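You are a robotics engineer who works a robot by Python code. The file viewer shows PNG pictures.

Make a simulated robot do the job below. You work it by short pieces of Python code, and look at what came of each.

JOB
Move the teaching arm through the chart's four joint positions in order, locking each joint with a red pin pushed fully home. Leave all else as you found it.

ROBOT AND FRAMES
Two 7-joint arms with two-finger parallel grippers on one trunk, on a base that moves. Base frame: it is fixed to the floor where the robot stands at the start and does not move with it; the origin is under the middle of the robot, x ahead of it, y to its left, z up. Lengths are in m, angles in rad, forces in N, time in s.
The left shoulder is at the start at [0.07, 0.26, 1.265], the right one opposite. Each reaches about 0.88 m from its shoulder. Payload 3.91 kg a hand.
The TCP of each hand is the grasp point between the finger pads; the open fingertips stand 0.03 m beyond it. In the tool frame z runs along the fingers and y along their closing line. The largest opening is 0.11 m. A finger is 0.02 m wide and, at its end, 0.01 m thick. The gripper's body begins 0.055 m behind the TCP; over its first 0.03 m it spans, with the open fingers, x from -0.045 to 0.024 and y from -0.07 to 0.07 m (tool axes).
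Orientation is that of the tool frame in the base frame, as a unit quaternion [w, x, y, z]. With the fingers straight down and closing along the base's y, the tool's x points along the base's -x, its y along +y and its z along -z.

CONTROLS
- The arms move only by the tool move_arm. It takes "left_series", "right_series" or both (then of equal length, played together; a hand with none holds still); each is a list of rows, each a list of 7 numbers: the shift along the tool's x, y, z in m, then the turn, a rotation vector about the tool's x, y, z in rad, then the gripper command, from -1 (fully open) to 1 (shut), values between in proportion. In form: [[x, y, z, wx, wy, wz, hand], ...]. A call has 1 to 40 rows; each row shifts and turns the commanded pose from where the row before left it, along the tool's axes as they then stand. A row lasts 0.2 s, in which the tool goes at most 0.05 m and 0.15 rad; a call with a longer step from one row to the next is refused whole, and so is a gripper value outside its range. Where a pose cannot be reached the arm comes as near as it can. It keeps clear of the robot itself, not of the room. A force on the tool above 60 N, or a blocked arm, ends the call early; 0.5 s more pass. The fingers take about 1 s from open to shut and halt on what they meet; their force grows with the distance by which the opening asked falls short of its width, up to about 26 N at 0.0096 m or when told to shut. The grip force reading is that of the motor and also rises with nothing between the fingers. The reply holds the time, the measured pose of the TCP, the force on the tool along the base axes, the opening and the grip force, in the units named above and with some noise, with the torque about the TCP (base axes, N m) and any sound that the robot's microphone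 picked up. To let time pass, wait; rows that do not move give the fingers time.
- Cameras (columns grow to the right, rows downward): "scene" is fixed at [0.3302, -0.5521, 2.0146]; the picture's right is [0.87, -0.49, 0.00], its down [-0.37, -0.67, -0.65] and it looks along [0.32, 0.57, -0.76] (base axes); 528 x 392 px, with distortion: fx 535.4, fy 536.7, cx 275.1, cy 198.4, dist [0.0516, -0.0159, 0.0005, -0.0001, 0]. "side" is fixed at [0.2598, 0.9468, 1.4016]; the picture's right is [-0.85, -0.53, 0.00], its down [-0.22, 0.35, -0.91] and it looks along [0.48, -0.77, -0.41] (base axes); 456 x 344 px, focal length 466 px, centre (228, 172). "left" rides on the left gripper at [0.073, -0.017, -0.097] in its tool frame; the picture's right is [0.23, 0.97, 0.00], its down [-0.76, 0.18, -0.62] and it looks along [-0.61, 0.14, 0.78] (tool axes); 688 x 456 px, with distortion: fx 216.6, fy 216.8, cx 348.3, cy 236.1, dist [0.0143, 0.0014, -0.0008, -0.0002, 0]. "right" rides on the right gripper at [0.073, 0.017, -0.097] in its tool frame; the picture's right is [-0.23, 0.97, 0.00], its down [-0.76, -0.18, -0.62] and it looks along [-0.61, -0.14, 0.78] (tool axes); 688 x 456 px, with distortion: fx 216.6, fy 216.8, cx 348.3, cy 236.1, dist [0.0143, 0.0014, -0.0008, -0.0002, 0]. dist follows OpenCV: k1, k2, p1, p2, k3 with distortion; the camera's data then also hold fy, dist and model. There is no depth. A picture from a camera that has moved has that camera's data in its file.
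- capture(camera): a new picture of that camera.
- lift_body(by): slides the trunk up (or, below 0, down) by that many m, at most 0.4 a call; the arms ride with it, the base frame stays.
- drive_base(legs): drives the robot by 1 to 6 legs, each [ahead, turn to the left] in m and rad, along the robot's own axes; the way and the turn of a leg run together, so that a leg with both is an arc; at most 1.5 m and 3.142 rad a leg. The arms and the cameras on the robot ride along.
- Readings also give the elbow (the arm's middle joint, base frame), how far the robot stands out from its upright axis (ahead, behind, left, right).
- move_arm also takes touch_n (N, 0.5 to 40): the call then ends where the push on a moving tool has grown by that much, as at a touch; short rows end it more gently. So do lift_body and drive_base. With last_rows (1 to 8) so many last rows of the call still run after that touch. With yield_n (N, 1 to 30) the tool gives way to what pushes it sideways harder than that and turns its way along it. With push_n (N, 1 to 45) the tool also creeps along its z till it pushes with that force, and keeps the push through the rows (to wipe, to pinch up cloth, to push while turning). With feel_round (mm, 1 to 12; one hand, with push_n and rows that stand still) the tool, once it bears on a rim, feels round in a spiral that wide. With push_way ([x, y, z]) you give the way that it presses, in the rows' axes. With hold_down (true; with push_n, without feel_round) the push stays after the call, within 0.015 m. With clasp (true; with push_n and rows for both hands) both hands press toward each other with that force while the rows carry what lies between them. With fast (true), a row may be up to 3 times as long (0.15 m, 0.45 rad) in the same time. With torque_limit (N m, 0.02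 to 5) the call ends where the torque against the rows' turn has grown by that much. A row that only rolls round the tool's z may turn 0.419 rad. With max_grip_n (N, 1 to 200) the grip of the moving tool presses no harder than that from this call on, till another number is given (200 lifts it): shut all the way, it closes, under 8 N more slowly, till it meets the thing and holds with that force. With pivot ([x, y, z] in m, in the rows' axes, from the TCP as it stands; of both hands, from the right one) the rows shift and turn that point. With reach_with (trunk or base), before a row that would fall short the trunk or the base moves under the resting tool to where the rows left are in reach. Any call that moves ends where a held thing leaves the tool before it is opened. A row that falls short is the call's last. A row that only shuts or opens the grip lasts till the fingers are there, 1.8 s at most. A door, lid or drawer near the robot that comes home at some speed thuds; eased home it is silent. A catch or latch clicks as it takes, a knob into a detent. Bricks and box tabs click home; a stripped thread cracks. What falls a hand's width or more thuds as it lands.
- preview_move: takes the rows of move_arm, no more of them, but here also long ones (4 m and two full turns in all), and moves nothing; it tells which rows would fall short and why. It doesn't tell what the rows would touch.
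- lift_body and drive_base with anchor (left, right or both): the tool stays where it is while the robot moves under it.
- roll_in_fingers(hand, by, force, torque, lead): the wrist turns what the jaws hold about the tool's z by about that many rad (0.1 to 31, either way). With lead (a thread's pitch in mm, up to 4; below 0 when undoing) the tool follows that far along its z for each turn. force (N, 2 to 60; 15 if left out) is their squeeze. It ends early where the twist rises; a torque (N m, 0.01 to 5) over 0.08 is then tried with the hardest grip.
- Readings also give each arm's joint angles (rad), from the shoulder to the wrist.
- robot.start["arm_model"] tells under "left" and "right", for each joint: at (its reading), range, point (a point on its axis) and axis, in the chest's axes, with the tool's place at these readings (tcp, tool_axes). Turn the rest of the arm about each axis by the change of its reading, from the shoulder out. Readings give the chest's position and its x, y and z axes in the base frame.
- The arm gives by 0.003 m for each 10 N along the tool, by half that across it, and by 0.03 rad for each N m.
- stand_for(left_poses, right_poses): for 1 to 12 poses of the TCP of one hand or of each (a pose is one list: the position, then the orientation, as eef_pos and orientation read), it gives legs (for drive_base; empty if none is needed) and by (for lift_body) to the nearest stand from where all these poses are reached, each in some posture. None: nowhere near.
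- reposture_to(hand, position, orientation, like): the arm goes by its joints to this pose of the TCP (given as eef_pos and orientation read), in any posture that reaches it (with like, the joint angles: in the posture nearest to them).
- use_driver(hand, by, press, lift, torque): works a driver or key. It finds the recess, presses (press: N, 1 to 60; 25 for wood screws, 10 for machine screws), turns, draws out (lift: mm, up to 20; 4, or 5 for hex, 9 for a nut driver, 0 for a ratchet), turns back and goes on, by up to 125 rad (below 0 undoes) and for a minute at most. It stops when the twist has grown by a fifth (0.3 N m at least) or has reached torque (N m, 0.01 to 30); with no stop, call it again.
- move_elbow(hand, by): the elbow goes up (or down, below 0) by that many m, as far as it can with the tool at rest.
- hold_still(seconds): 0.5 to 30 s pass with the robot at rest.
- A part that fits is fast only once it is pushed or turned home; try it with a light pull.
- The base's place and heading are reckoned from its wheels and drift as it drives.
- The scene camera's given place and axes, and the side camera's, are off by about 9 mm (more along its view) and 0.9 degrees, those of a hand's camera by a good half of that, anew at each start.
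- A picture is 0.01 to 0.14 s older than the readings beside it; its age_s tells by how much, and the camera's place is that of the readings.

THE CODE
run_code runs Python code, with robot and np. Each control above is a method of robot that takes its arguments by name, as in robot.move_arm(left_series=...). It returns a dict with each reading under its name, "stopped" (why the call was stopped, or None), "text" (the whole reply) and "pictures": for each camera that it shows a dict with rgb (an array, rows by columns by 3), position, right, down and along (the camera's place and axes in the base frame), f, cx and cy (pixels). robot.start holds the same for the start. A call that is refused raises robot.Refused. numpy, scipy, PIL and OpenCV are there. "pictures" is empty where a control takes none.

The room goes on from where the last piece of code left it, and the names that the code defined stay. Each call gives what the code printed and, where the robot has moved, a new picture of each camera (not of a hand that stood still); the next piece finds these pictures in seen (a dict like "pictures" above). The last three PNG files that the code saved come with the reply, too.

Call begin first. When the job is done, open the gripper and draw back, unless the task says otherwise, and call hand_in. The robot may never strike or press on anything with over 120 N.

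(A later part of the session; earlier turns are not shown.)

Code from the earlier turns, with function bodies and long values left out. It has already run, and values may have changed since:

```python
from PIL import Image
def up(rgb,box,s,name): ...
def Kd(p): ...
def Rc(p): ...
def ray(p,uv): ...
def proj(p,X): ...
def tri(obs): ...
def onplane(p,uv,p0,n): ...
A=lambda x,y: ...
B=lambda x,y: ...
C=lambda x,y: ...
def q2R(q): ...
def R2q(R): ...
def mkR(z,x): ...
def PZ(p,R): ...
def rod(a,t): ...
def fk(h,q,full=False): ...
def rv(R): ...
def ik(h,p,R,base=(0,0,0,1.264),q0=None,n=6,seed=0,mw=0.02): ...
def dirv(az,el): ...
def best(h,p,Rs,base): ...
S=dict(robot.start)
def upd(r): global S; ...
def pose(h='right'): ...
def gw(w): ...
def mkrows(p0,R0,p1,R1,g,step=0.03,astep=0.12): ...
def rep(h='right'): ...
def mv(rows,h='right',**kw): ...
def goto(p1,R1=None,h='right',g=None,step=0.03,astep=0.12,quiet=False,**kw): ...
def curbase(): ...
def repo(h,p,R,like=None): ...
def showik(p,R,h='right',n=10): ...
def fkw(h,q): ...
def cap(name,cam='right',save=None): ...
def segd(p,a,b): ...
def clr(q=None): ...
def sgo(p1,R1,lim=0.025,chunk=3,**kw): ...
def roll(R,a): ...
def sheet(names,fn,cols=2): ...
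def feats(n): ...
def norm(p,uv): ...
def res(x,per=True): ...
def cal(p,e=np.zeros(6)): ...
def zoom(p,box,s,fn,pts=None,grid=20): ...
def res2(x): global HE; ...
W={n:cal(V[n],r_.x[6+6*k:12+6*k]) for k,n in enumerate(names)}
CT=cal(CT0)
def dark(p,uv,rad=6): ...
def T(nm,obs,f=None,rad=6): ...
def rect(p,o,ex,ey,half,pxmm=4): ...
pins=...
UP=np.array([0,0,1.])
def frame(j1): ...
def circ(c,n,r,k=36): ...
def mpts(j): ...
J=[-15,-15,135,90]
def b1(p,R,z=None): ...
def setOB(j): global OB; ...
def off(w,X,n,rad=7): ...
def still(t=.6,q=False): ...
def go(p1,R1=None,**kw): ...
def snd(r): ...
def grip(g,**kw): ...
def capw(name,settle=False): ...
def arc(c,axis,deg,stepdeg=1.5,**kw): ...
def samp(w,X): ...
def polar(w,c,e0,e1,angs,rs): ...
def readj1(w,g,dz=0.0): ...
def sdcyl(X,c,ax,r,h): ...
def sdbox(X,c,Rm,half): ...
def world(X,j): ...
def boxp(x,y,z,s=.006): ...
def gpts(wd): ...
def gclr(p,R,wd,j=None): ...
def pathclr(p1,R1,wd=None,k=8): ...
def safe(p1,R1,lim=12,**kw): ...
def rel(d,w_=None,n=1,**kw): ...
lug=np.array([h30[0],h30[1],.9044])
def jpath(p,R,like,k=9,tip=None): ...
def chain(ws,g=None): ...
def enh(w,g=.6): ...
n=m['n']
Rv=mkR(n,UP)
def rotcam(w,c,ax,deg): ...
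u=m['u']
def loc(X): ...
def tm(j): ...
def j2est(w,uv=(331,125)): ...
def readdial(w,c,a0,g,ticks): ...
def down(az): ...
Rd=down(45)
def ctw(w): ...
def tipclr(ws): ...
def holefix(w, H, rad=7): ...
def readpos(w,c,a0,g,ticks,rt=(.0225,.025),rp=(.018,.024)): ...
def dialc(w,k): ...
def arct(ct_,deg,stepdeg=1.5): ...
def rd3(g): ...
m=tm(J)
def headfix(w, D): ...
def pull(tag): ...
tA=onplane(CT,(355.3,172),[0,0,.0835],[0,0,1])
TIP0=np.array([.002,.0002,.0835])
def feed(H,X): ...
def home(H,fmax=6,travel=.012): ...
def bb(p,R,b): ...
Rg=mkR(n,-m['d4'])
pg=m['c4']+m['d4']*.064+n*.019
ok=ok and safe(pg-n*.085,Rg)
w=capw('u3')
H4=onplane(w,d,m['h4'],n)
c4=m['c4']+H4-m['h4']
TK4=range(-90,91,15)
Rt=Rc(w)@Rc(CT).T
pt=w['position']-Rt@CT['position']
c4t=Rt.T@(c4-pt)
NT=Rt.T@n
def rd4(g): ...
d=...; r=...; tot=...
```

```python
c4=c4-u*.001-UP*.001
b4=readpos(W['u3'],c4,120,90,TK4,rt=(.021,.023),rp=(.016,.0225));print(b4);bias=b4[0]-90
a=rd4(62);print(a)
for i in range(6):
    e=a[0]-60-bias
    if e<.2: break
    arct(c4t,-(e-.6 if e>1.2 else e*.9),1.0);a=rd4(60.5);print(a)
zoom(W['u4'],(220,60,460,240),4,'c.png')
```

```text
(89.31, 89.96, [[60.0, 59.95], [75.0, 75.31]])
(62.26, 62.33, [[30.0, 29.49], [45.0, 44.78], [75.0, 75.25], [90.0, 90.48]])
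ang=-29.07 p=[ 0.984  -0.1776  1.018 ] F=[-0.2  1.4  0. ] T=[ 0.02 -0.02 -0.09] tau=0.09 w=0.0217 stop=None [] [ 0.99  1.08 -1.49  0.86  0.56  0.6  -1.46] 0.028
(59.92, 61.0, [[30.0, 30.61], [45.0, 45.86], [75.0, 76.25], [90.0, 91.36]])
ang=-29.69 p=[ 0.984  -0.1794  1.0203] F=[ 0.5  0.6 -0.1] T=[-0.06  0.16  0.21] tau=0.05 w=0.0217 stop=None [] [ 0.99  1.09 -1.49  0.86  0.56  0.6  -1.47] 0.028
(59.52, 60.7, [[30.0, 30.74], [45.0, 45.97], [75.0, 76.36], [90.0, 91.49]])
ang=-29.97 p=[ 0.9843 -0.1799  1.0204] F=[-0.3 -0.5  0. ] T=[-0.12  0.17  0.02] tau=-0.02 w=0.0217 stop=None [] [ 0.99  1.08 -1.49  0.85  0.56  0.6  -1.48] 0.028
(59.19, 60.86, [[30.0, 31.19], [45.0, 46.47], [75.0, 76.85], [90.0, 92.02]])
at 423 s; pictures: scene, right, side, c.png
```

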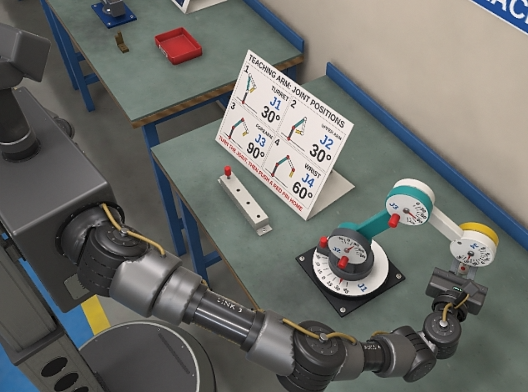

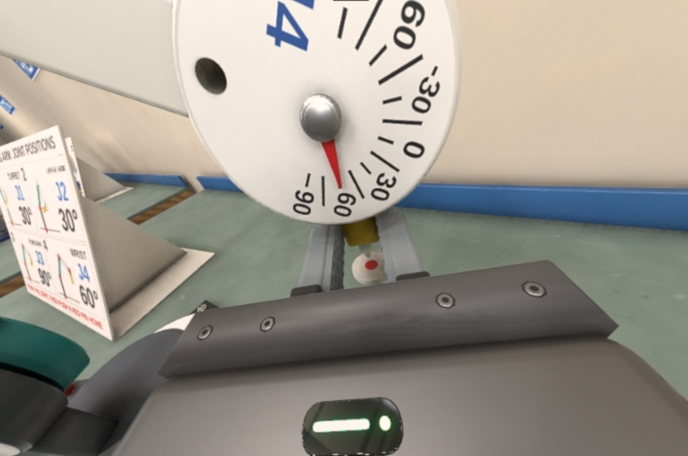

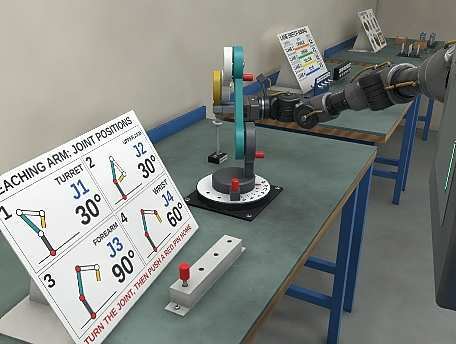

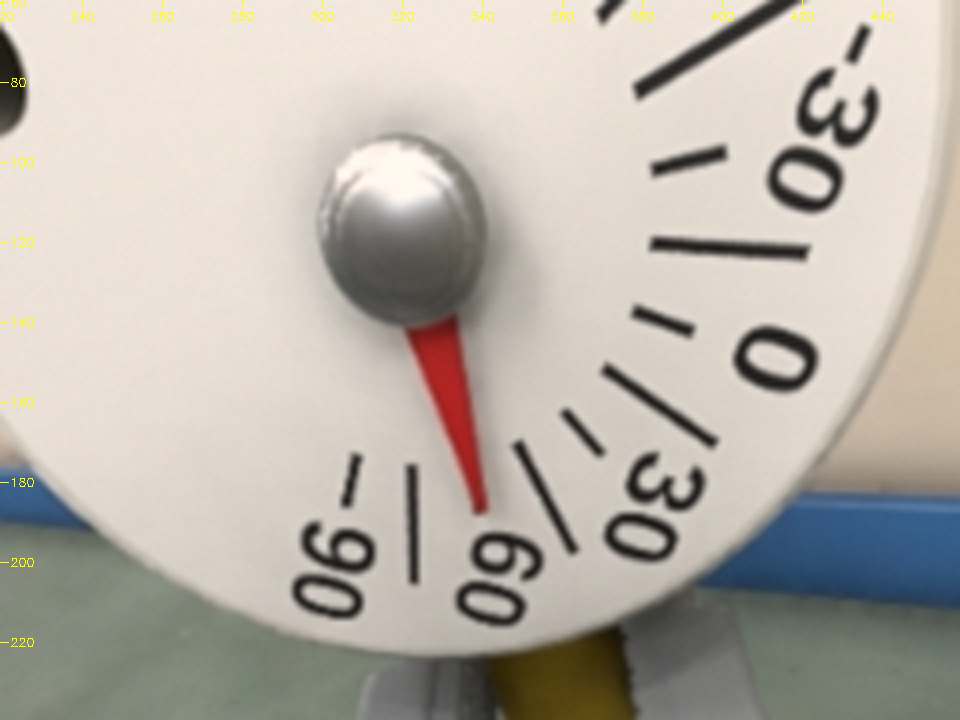

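```python
def fitc(w,c,a0,g,ticks,rr=(.021,.023)):
    e0=u*np.sin(np.radians(a0))+UP*np.cos(np.radians(a0));e1=np.cross(n,e0)
    for it in range(3):
        rows=[];rhs=[]
        for t in ticks:
            if abs(t-g)<8: continue
            an=np.arange(t-6,t+6.01,.1);gq=polar(w,c,e0,e1,an,np.linspace(*rr,5)).mean(0)[:,1]
            if gq.max()<60: continue
            d=np.percentile(gq,80)-gq;d=np.clip(d-.3*d.max(),0,None);a=(d*an).sum()/d.sum()
            rows.append([-np.sin(np.radians(t)),np.cos(np.radians(t)),.022]);rhs.append(np.radians(a-t)*.022)
        x=np.linalg.lstsq(np.array(rows),np.array(rhs),rcond=None)[0];c=c+x[0]*e0+x[1]*e1;a0+=np.degrees(x[2]);e0=u*np.sin(np.radians(a0))+UP*np.cos(np.radians(a0));e1=np.cross(n,e0)
    rs=np.linspace(.010,.023,14);an=np.arange(g-22,g+22,.1);im=polar(w,c,e0,e1,an,rs);red=im[...,0]-im[...,1];red-=np.median(red);red=np.clip(red-.25*red.max(1,keepdims=True),0,None)
    lat=(red*np.sin(np.radians(an-g))).sum(1)/red.sum(1)*rs;co=np.polyfit(rs,lat,1)
    return dict(a0=round(float(a0),2),c=((c-m['c4'])*1000).round(1).tolist(),dirn=round(float(g+np.degrees(co[0])),2),pos=round(float(g+np.degrees(np.polyval(co,.02)/.02)),2),lat0=round(float(co[1]*1000),2))
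tk=range(-45,91,15)
for k,g in[('u1',90),('u2',90),('u3',90),('u4',60)]: print(k,fitc(W[k],c4 if k!='u1' else m['c4']-u*.002-UP*.0037,120,g,tk))
```

```text
u1 {'a0': 121.5, 'c': [-0.8, 1.2, -2.9], 'dirn': 89.49, 'pos': 89.63, 'lat0': 0.05}
u2 {'a0': 121.6, 'c': [-0.3, 0.5, -3.5], 'dirn': 88.86, 'pos': 89.81, 'lat0': 0.33}
u3 {'a0': 121.62, 'c': [-0.3, 0.5, -3.6], 'dirn': 88.4, 'pos': 89.18, 'lat0': 0.27}
u4 {'a0': 121.57, 'c': [-0.5, 0.8, -4.9], 'dirn': 58.4, 'pos': 59.33, 'lat0': 0.33}
at 423 s; pictures: none, as the robot has not moved
```

```python
for i in range(4):
    a=fitc(capw('u4'),c4,121.5,60,tk);print(a)
    if a['pos']>59.68: break
    arct(c4t,.4)
grip(gw(.045));print(fitc(capw('u5'),c4,121.5,60,tk))
J[3]=60;setOB(J);m=tm(J)
rel(-n*.085,n=10,touch_n=4)
w=capw('u6');a=fitc(w,c4,121.5,60,tk);print(a)
ok=safe(H4-n*.10,Rv)
w=capw('u7');d=dark(w,dark(w,proj(w,H4)[0],8),8);H4b=onplane(w,d,H4,n);print((H4b-m['h4'])*1000,(H4-m['h4'])*1000)
Image.fromarray(rect(w,c4-UP*.03,u,UP,.09,5)).save('b.png')
```

```text
{'a0': 121.57, 'c': [-0.5, 0.8, -4.9], 'dirn': 58.36, 'pos': 59.32, 'lat0': 0.34}
ang=-29.97 p=[ 0.9843 -0.1799  1.0204] F=[ 1.3 -0.8  0.6] T=[-0.12  0.2   0.03] tau=-0.08 w=0.0217 stop=None [] [ 0.99  1.08 -1.49  0.85  0.56  0.61 -1.48] 0.028
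{'a0': 121.58, 'c': [-0.5, 0.8, -5.0], 'dirn': 58.35, 'pos': 59.37, 'lat0': 0.36}
ang=-29.02 p=[ 0.9837 -0.1789  1.0204] F=[ 0.6 -2.6 -0.5] T=[0.03 0.1  0.05] tau=-0.08 w=0.0217 stop=None [] [ 0.98  1.09 -1.49  0.87  0.56  0.6  -1.46] 0.028
{'a0': 121.62, 'c': [-0.9, 1.4, -4.8], 'dirn': 59.2, 'pos': 60.25, 'lat0': 0.37}
t=426.5 right p=[ 0.9831 -0.1771  1.0194] z=[ 0.83   0.557 -0.003] x=[ 0.011 -0.011  1.   ] F=[-0.8, -0.2, 0.4] T=[0.02, -0.01, -0.01] w=0.0446 gf=0.0 stop=None
[]
{'a0': 121.69, 'c': [-0.4, 0.6, -5.0], 'dirn': 59.31, 'pos': 60.31, 'lat0': 0.35}
rel: p=[ 0.9137 -0.2239  1.0184] F0=[0.0, -0.1, -1.1] F=[0.7, 0.3, 0.4] T=[-0.03, -0.01, -0.01] w=0.0446 stop=None []
{'a0': 121.71, 'c': [-1.1, 1.6, -4.7], 'dirn': 59.89, 'pos': 60.19, 'lat0': 0.11}
clear (40, 'fing', 'd4', np.float64(0.14)) at [ 0.8705 -0.2251  1.1009] err [-0.4 -1.8  0.1] [-0.1  0.1  0.1] q [ 1.01  1.53 -1.53  1.42  0.54  0.48 -1.52] elb [0.4292, -0.3247, 1.2126] {'upper': 0.406, 'elbow': 0.384, 'fore': 0.271, 'wrist': 0.149, 'cam': 0.161}
[-1.7866  2.679  -3.5704] [-0.1644  0.2465 -3.1571]
at 434 s; pictures: scene, right, side, b.png
```

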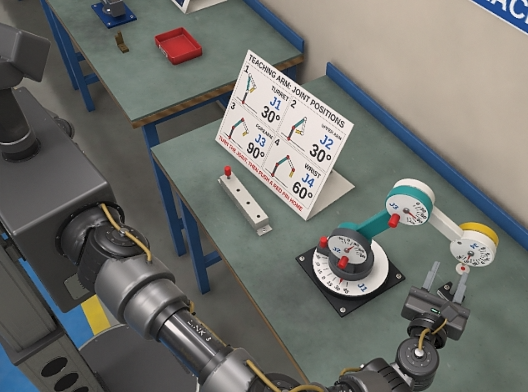

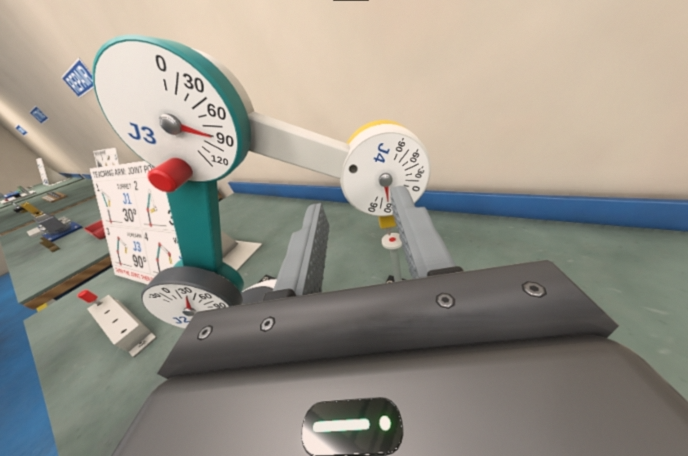

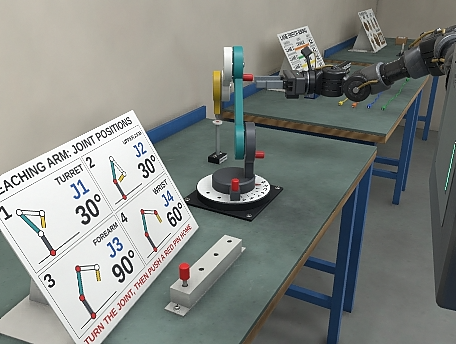

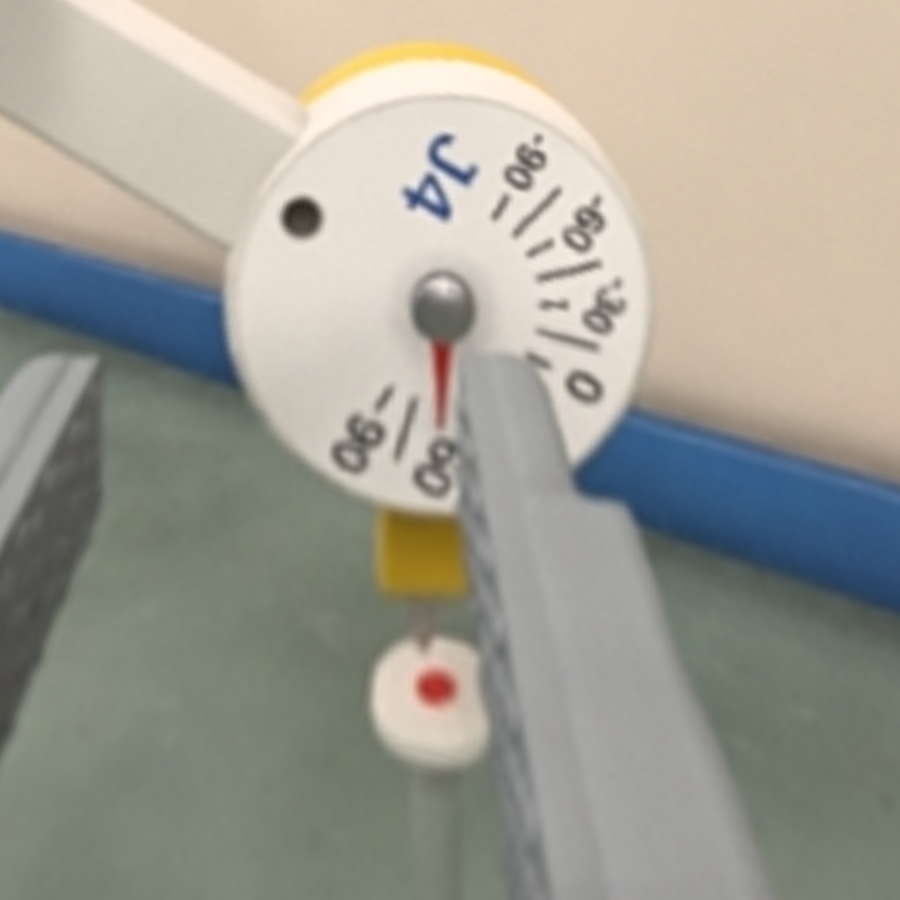

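```python
ok=safe([.76,-.2,1.08],Rv)
r=upd(robot.lift_body(by=.13,anchor='right'));still();print(curbase(),r['stopped'])
ws=[([.68,-.05,1.06],mkR(dirv(35,-15),UP)),([.68,.15,1.02],mkR(dirv(42,-45),UP)),(pins[0]+UP*.07,Rd)]
pv=robot.preview_move(right_series=chain(ws+[(pins[0]+UP*.012,Rd)]))['text'];print(pv)
ok=ok and 'every row' in pv
for p,R in ws: ok=ok and safe(p,R,chunk=2)
if ok:
    w=capw('x1');p,R=pose();X=headfix(w,p[2]-.9243);print(X)
    rel(R@[X[0],X[1],0]+UP*(.9243+.012-p[2]),n=8,touch_n=4)
    w=capw('x2');print(headfix(w,.012));zoom(w,(310,180,410,270),10,'a.png',np.vstack([proj(CT,circ(np.array([0,0,.013]),UP,.009,16)),proj(CT,circ(np.array([0,0,.038]),UP,.009,16)),proj(CT,[0,0,.012])]),grid=10)
```

```text
clear (76, 'fing', 'd3', np.float64(0.14)) at [ 0.7584 -0.1991  1.0808] err [-1.6  0.9  0.8] [ 0.2 -0.3 -0.2] q [ 0.82  1.74 -1.63  1.8   0.8   0.34 -1.62] elb [0.3594, -0.338, 1.2505] {'upper': 0.435, 'elbow': 0.453, 'fore': 0.331, 'wrist': 0.212, 'cam': 0.205}
t=439.6 right p=[ 0.76   -0.1983  1.0806] z=[0.832 0.555 0.004] x=[-0.002 -0.004  1.   ] F=[0.2, 0.6, -0.6] T=[-0.01, 0.02, 0.02] w=0.0446 gf=0.1 stop=None
(0.1928, 0.2771, np.float64(0.20502420909880448), 1.3581) None
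every row is in reach
clear (77, 'fing', 'd2', np.float64(1.0)) at [ 0.68   -0.0508  1.0601] err [ 0.  -0.8  0.1] [-0.2  0.1  0.2] q [ 0.66  1.53 -1.82  2.16  0.79 -0.05 -2.15] elb [0.412, -0.3268, 1.3173] {'upper': 0.444, 'elbow': 0.419, 'fore': 0.31, 'wrist': 0.169, 'cam': 0.181}
clear (41, 'fing', 'd2', np.float64(0.43)) at [0.6791 0.1503 1.0196] err [-0.9  0.3 -0.4] [-0.1 -0.3 -0.1] q [ 1.15  1.04 -1.78  2.32 -0.3  -0.86 -1.54] elb [0.5694, -0.2272, 1.2659] {'upper': 0.26, 'elbow': 0.225, 'fore': 0.183, 'wrist': 0.131, 'cam': 0.153}
clear (42, 'fing', 'pin0', np.float64(1.0)) at [0.6836 0.4177 0.9955] err [0.3 0.7 1.4] [ 0.4  0.2 -0.1] q [ 1.53 -0.14 -1.91  1.27 -1.24  0.06 -0.72] elb [0.6585, 0.1955, 1.3357] {'upper': 0.279, 'elbow': 0.244, 'fore': 0.279, 'wrist': 0.34, 'cam': 0.394}
[-0.0048 -0.0001]
rel: p=[0.6812 0.4137 0.9369] F0=[0.1, 0.0, 0.8] F=[1.4, 0.3, 0.4] T=[0.01, -0.02, -0.03] w=0.0446 stop=None []
[ 0.0008 -0.0021]
at 459 s; pictures: scene, right, left, side, a.png
```

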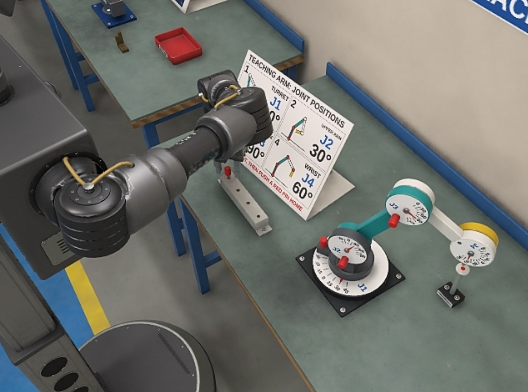

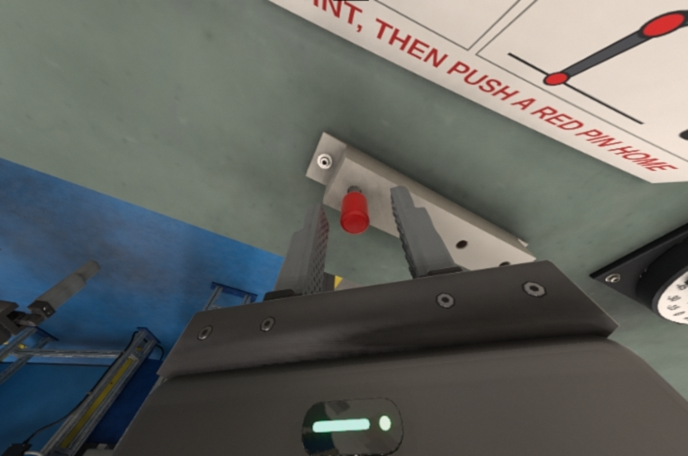

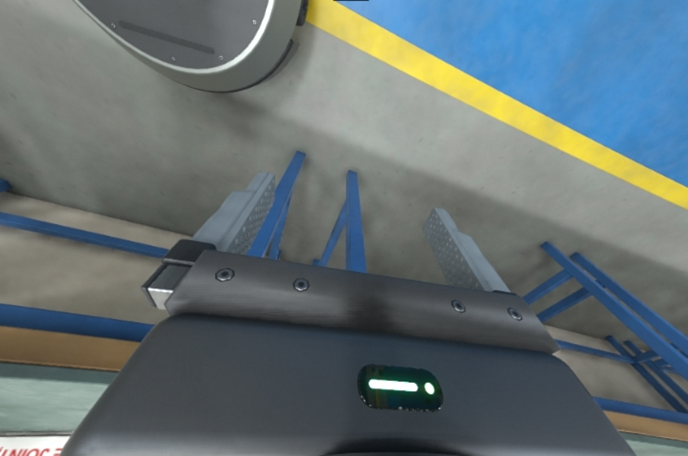

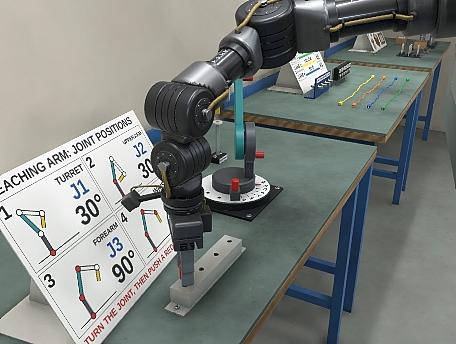

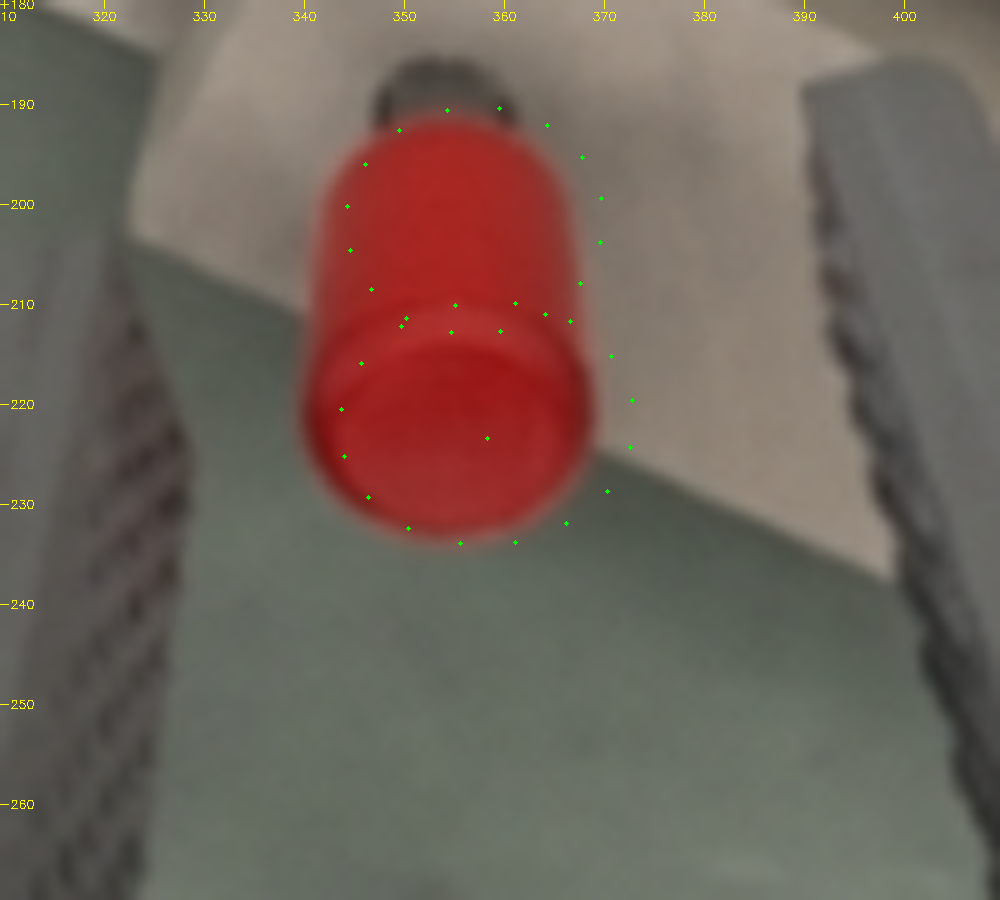

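```python
pull('x3')
```

```text
rel: p=[0.6807 0.416  0.9354] F0=[0.9, -0.6, -0.4] F=[-0.6, 0.5, 0.4] T=[0.0, -0.01, 0.03] w=0.0446 stop=None []
[-0.0004  0.0002]
t=461.4 right p=[0.6808 0.4162 0.9352] z=[-0.003  0.007 -1.   ] x=[0.708 0.706 0.003] F=[0.1, -0.1, 0.7] T=[-0.02, -0.02, 0.01] w=0.0236 gf=0.1 stop=None
[]
t=462.5 right p=[0.6808 0.4165 0.9351] z=[-0.003  0.007 -1.   ] x=[0.708 0.706 0.003] F=[-0.4, 0.2, 0.3] T=[0.0, -0.01, -0.01] w=0.0166 gf=26.1 stop=None
[]
rel: p=[0.6793 0.4162 0.9604] F0=[-0.9, -0.7, 0.5] F=[1.0, 0.7, -0.6] T=[0.0, -0.04, -0.03] w=0.0166 stop=None []
rel: p=[0.6802 0.4162 0.9659] F0=[-0.4, 0.2, -0.4] F=[-0.9, -0.3, -0.4] T=[-0.04, 0.01, 0.01] w=0.0166 stop=None []
rel: p=[0.6793 0.4166 0.9709] F0=[-0.3, 0.6, 0.2] F=[-0.1, -0.5, 0.7] T=[0.0, -0.03, 0.04] w=0.0166 stop=None []
rel: p=[0.6812 0.4157 0.9766] F0=[0.6, -0.1, -0.2] F=[-0.5, 0.4, -0.2] T=[0.03, 0.0, 0.01] w=0.0166 stop=None []
D0 0.07444999999999999
at 469 s; pictures: scene, right, side, a.png
```

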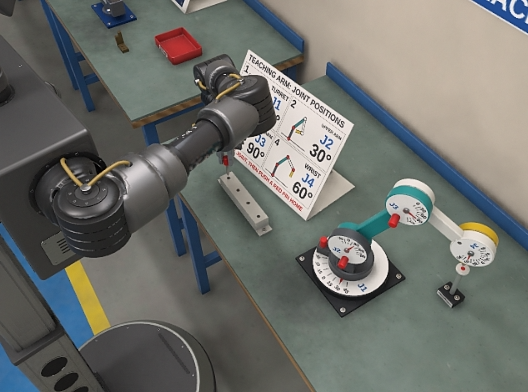

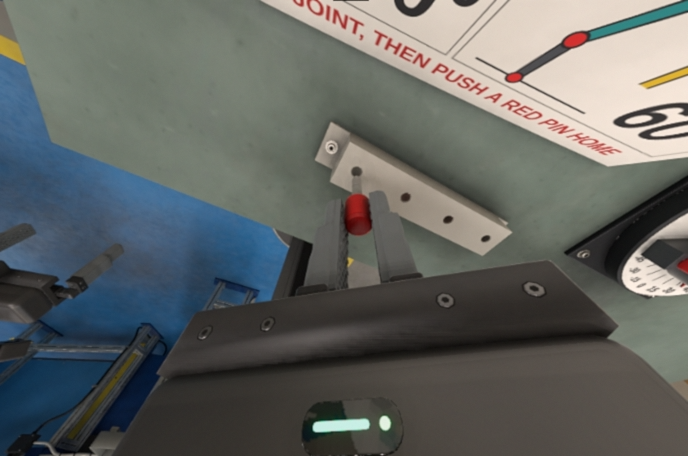

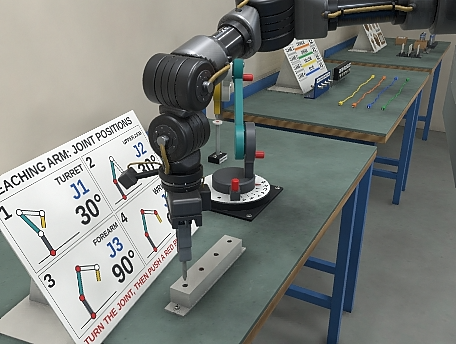

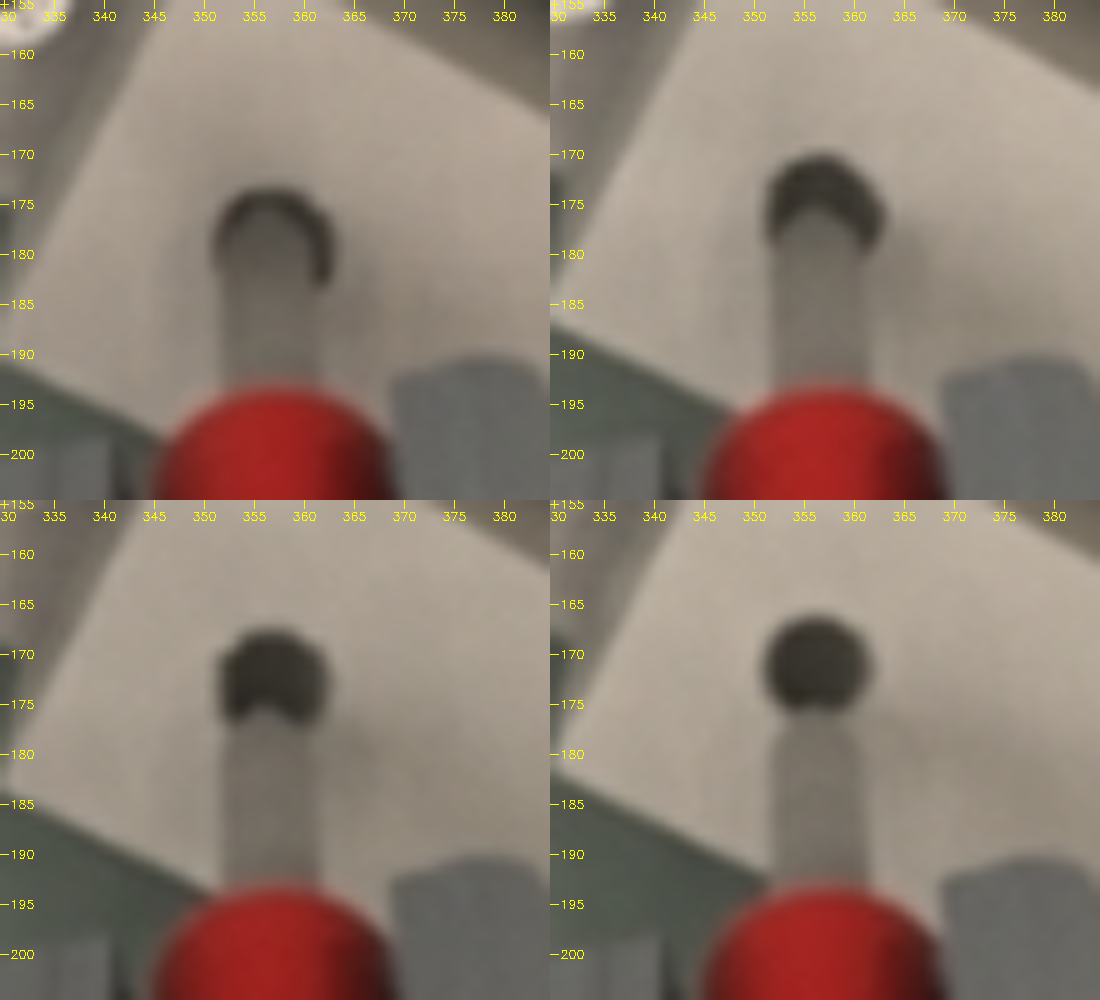

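```python
tB=onplane(CT,(356.1,175.3),[0,0,.082],[0,0,1]);TIP=TIP0+tB-tA+[.0004,0,0];print(TIP)
XP=[(lug,UP),(m['h2'],-n),(m['h3'],-n)]
rel(UP*.05,n=3)
H4=(H4+H4b)/2
pre=H4-n*.04-Rv@TIP
ws=[([.66,.16,1.04],mkR(dirv(42,-50),UP)),([.65,-.05,1.06],mkR(dirv(35,-15),UP)),([.74,-.21,1.09],Rv),(pre,Rv)]
pv=robot.preview_move(right_series=chain(ws+[(pre+n*.09,Rv)]))['text'];tc=tipclr(ws);print(pv,tc,gclr(pre+n*.088,Rv,.032))
ok='every row' in pv and min(t[1] for t in tc)>25
for p,R in ws: ok=ok and safe(p,R,chunk=2)
if ok:
    w=capw('x5');X=holefix(w,H4,7)
    rel(Rv@(X-TIP-[0,0,.015]),n=5,touch_n=3)
    w=capw('x6');X=holefix(w,H4,6)
    zoom(w,(320,120,420,220),9,'a.png',proj(CT,np.array([[TIP[0],TIP[1],X[2]]])),grid=10)
    zoom(cap('s1','side'),(200,50,290,120),10,'b.png')
```

```text
[-0.      0.0003  0.082 ]
rel: p=[0.6804 0.4172 1.028 ] F0=[0.8, -0.1, -0.4] F=[-1.3, 0.2, -0.1] T=[0.01, 0.01, -0.01] w=0.0166 stop=None []
every row is in reach [('rack', 61), ('d2', 49), ('d2', 55), ('l3', 39)] {'fing': [('l3', 3), ('d4', 4)], 'body': [('d3', 65), ('pin2', 67)], 'cam': [('d3', 99), ('l3', 108)]}
clear (114, 'fing', 'rack', np.float64(0.14)) at [0.6598 0.1586 1.0402] err [-0.2 -1.4  0.2] [-0.1  0.2 -0.2] q [ 1.36  0.94 -1.84  2.42 -0.7  -0.89 -1.07] elb [0.6104, -0.1974, 1.3] {'upper': 0.227, 'elbow': 0.192, 'fore': 0.196, 'wrist': 0.163, 'cam': 0.184}
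clear (79, 'fing', 'd2', np.float64(0.57)) at [ 0.6497 -0.0499  1.0605] err [-0.3  0.1  0.5] [-0.1 -0.5  0.2] q [ 0.46  1.54 -1.74  2.21  0.89 -0.02 -2.23] elb [0.4065, -0.3317, 1.3222] {'upper': 0.448, 'elbow': 0.426, 'fore': 0.334, 'wrist': 0.193, 'cam': 0.21}
clear (106, 'fing', 'd2', np.float64(0.14)) at [ 0.741  -0.2115  1.0913] err [ 1.  -1.5  1.3] [-0.2  0.3  0.2] q [ 0.47  1.5  -1.64  1.52  1.16  0.37 -1.59] elb [0.4158, -0.3247, 1.3062] {'upper': 0.439, 'elbow': 0.413, 'fore': 0.351, 'wrist': 0.23, 'cam': 0.222}
clear (91, 'fing', 'l3', np.float64(1.0)) at [ 0.8517 -0.2335  1.0991] err [ 0.1  0.5 -1.5] [ 0.3 -0.2 -0.3] q [ 0.63  1.32 -1.48  1.13  0.94  0.52 -1.41] elb [0.4638, -0.3007, 1.2626] {'upper': 0.387, 'elbow': 0.352, 'fore': 0.288, 'wrist': 0.168, 'cam': 0.177}
model uv [355.3 159.3] seen [354.9 159.3] tool [0.0005 0.0005 0.123 ] tilt [-0.29 -0.05]
rel: p=[ 0.8725 -0.2181  1.0996] F0=[0.7, -0.2, -0.9] F=[0.3, 0.0, 0.2] T=[0.0, 0.02, 0.01] w=0.0166 stop=None []
model uv [356.8 168.2] seen [355.6 169.3] tool [0.0007 0.0006 0.0959] tilt [-0.25 -0.04]
at 492 s; pictures: scene, right, side, a.png, b.png
```

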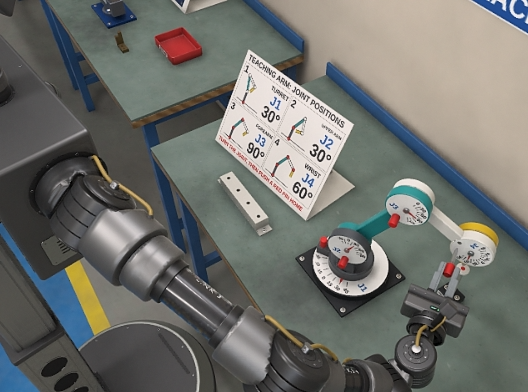

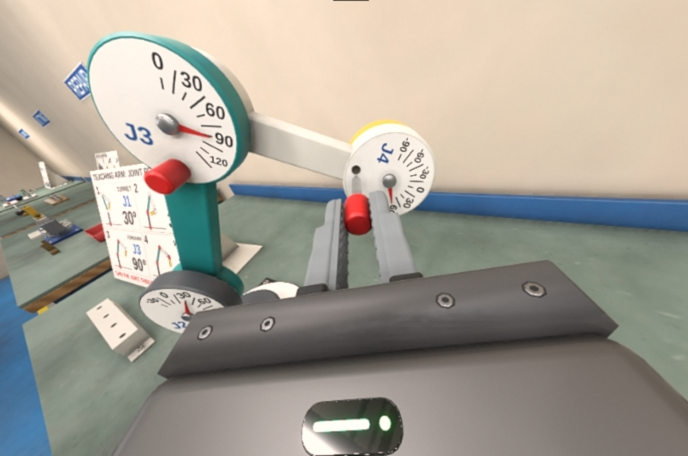

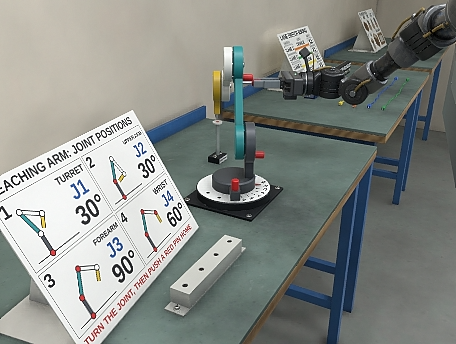

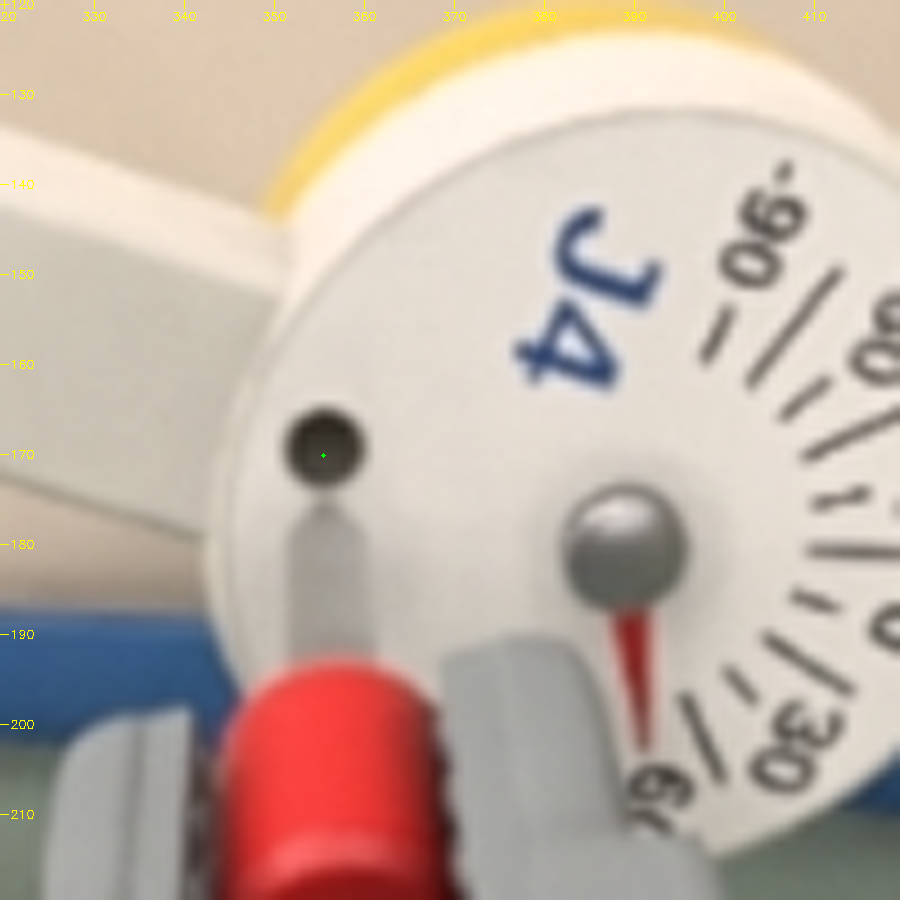

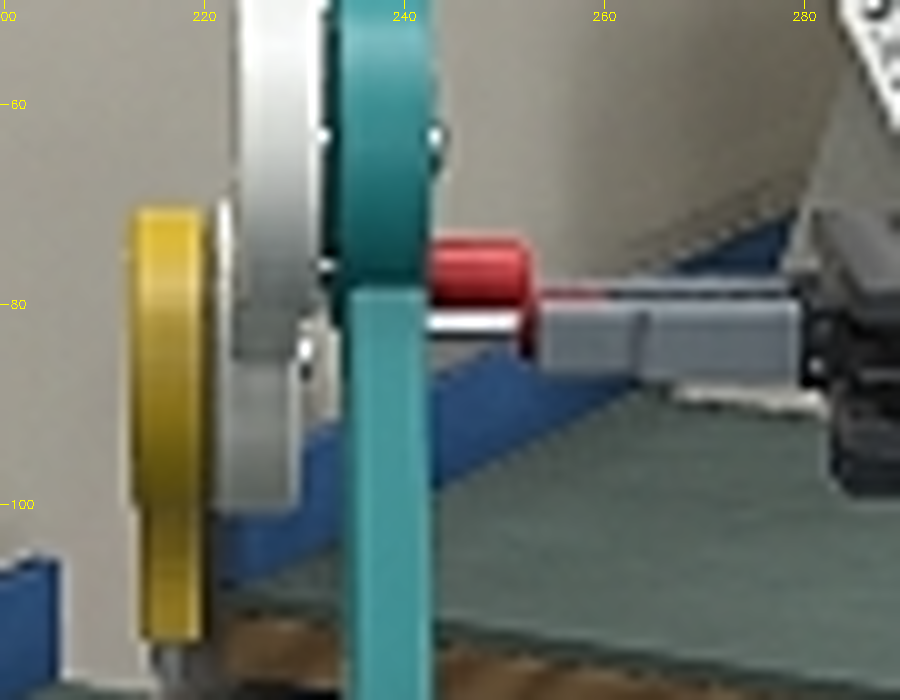

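```python
X[0]=.0003
okf=feed(H4,X)
w=capw('x7');zoom(cap('s1','side'),(200,50,290,120),10,'b.png')
```

```text
rel: p=[ 0.8799 -0.2141  1.0998] F0=[0.0, 0.7, -0.7] F=[-0.1, 0.2, 0.1] T=[-0.02, 0.0, 0.01] w=0.0166 stop=None []
rel: p=[ 0.8883 -0.2099  1.1003] F0=[-0.5, 0.1, -1.2] F=[-1.0, 0.0, -0.3] T=[0.0, 0.01, -0.01] w=0.0166 stop=None []
rel: p=[ 0.8944 -0.2058  1.1   ] F0=[-0.2, 0.2, 0.3] F=[0.3, -0.8, 0.8] T=[0.0, -0.04, 0.02] w=0.0166 stop=None []
rel: p=[ 0.9003 -0.2017  1.1   ] F0=[-0.9, -0.5, -0.4] F=[0.2, 0.5, 0.6] T=[0.0, -0.02, -0.05] w=0.0166 stop=None []
rel: p=[ 0.9074 -0.1966  1.099 ] F0=[0.1, -0.2, -0.6] F=[-0.3, 0.3, 0.6] T=[0.0, 0.0, 0.02] w=0.0166 stop=None []
rel: p=[ 0.9128 -0.1932  1.1003] F0=[-0.6, 0.1, 0.3] F=[-0.1, 0.0, 0.2] T=[0.01, -0.03, 0.0] w=0.0166 stop=None []
rel: p=[ 0.9209 -0.1877  1.1   ] F0=[-0.5, 1.2, -0.7] F=[0.4, -0.1, -0.9] T=[-0.02, 0.01, 0.01] w=0.0166 stop=None []
0.056 0.038627638711576866
at 503 s; pictures: scene, right, side, b.png
```

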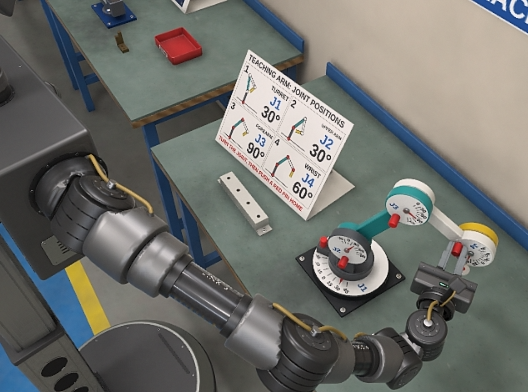

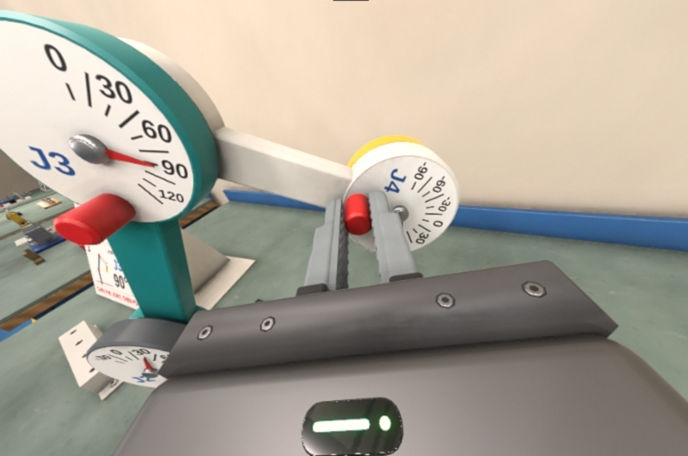

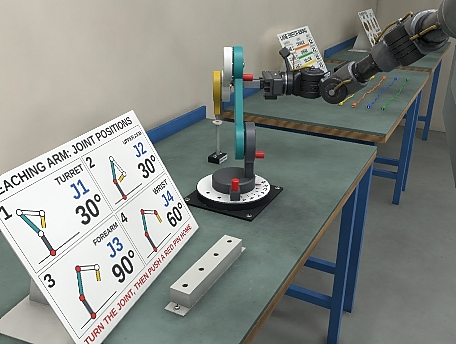

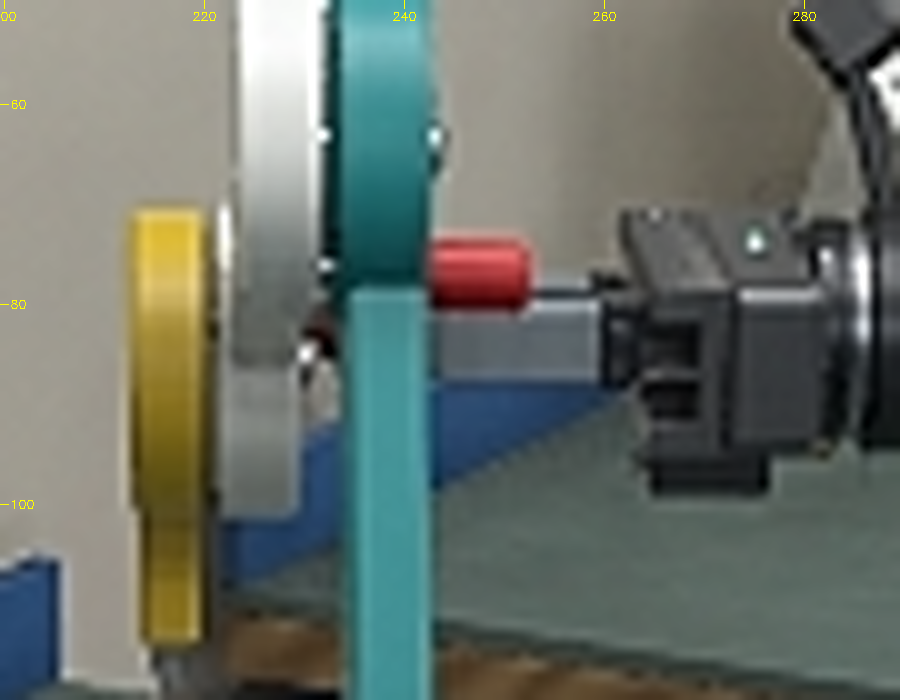

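```python
H=H4;fmax=4
r=rel(n*.010,n=10,touch_n=fmax);print('depth',((H-pose()[0])@n).round(4))
for i in range(3):
    if -np.array(S['right_force'])@n>fmax-.5: break
    rel(n*.0012,n=2)
print('depth',((H-pose()[0])@n).round(4))
zoom(cap('s1','side'),(200,50,290,120),10,'a.png')
F=-np.array(S['right_force'])@n
rel(-n*max(0,(F-1.5))*.0003)
grip(gw(.026))
rel(-n*.03,n=7,touch_n=3)
grip(1)
rel(n*.018,n=16,touch_n=fmax);print('fingertip depth',((H-pose()[0])@n-.03).round(4))
for i in range(2):
    if -np.array(S['right_force'])@n>fmax-.5: break
    rel(n*.0012,n=2)
print('fingertip depth',((H-pose()[0])@n-.03).round(4))
rel(-n*.01,n=5);rel(-n*.03,n=3)
w=capw('x8');zoom(w,(320,120,440,220),8,'c.png');zoom(cap('s1','side'),(200,40,290,170),7,'b.png')
```

```text
rel: p=[ 0.9264 -0.1839  1.1001] F0=[-3.1, -2.7, -0.4] F=[-3.0, -1.9, -0.2] T=[0.01, -0.01, 0.07] w=0.0166 stop=None []
depth 0.0319
depth 0.0319
rel: p=[ 0.9265 -0.1838  1.1001] F0=[-3.6, -1.7, -0.1] F=[-3.4, -1.9, -0.3] T=[0.0, 0.01, 0.05] w=0.0166 stop=None []
t=508.7 right p=[ 0.9266 -0.1841  1.0998] z=[0.833 0.554 0.004] x=[-0.001 -0.005  1.   ] F=[0.3, -0.6, 0.1] T=[0.0, -0.02, -0.01] w=0.0257 gf=0.1 stop=None
[]
rel: p=[ 0.9027 -0.2007  1.0996] F0=[-0.2, 0.1, -0.1] F=[-0.6, -0.4, -1.0] T=[-0.04, -0.01, -0.03] w=0.0257 stop=None []
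t=512.4 right p=[ 0.9029 -0.2007  1.0993] z=[0.833 0.554 0.004] x=[-0.001 -0.005  1.   ] F=[-0.5, -0.4, -0.9] T=[0.02, 0.02, -0.01] w=0.0 gf=20.7 stop=None
[]
rel: p=[ 0.9079 -0.1961  1.1006] F0=[-1.0, 0.3, 0.5] F=[-1.4, 0.2, 0.0] T=[0.0, 0.02, 0.02] w=0.0 stop=stopped in row 8 (right hand): the force on the tool changed by as much as was asked; the commanded pose now lies on the row's line, as far along as the tool got []
fingertip depth 0.0241
rel: p=[ 0.908  -0.1961  1.1006] F0=[-2.2, -0.3, -0.4] F=[-2.4, -0.6, -0.2] T=[0.0, 0.05, 0.04] w=0.0 stop=None []
rel: p=[ 0.9082 -0.1959  1.1006] F0=[-3.7, -2.6, -0.4] F=[-4.5, -2.0, 0.1] T=[0.0, 0.01, 0.03] w=0.0 stop=None []
fingertip depth 0.0237
rel: p=[ 0.9018 -0.1998  1.0992] F0=[0.2, 0.4, 0.5] F=[0.3, -0.3, 0.2] T=[0.03, -0.01, -0.02] w=0.0 stop=None []
rel: p=[ 0.878  -0.2168  1.1005] F0=[-0.2, 1.0, -0.5] F=[0.5, 0.0, 0.0] T=[0.0, 0.01, 0.0] w=0.0 stop=None []
at 520 s; pictures: scene, right, side, a.png, c.png, b.png
```

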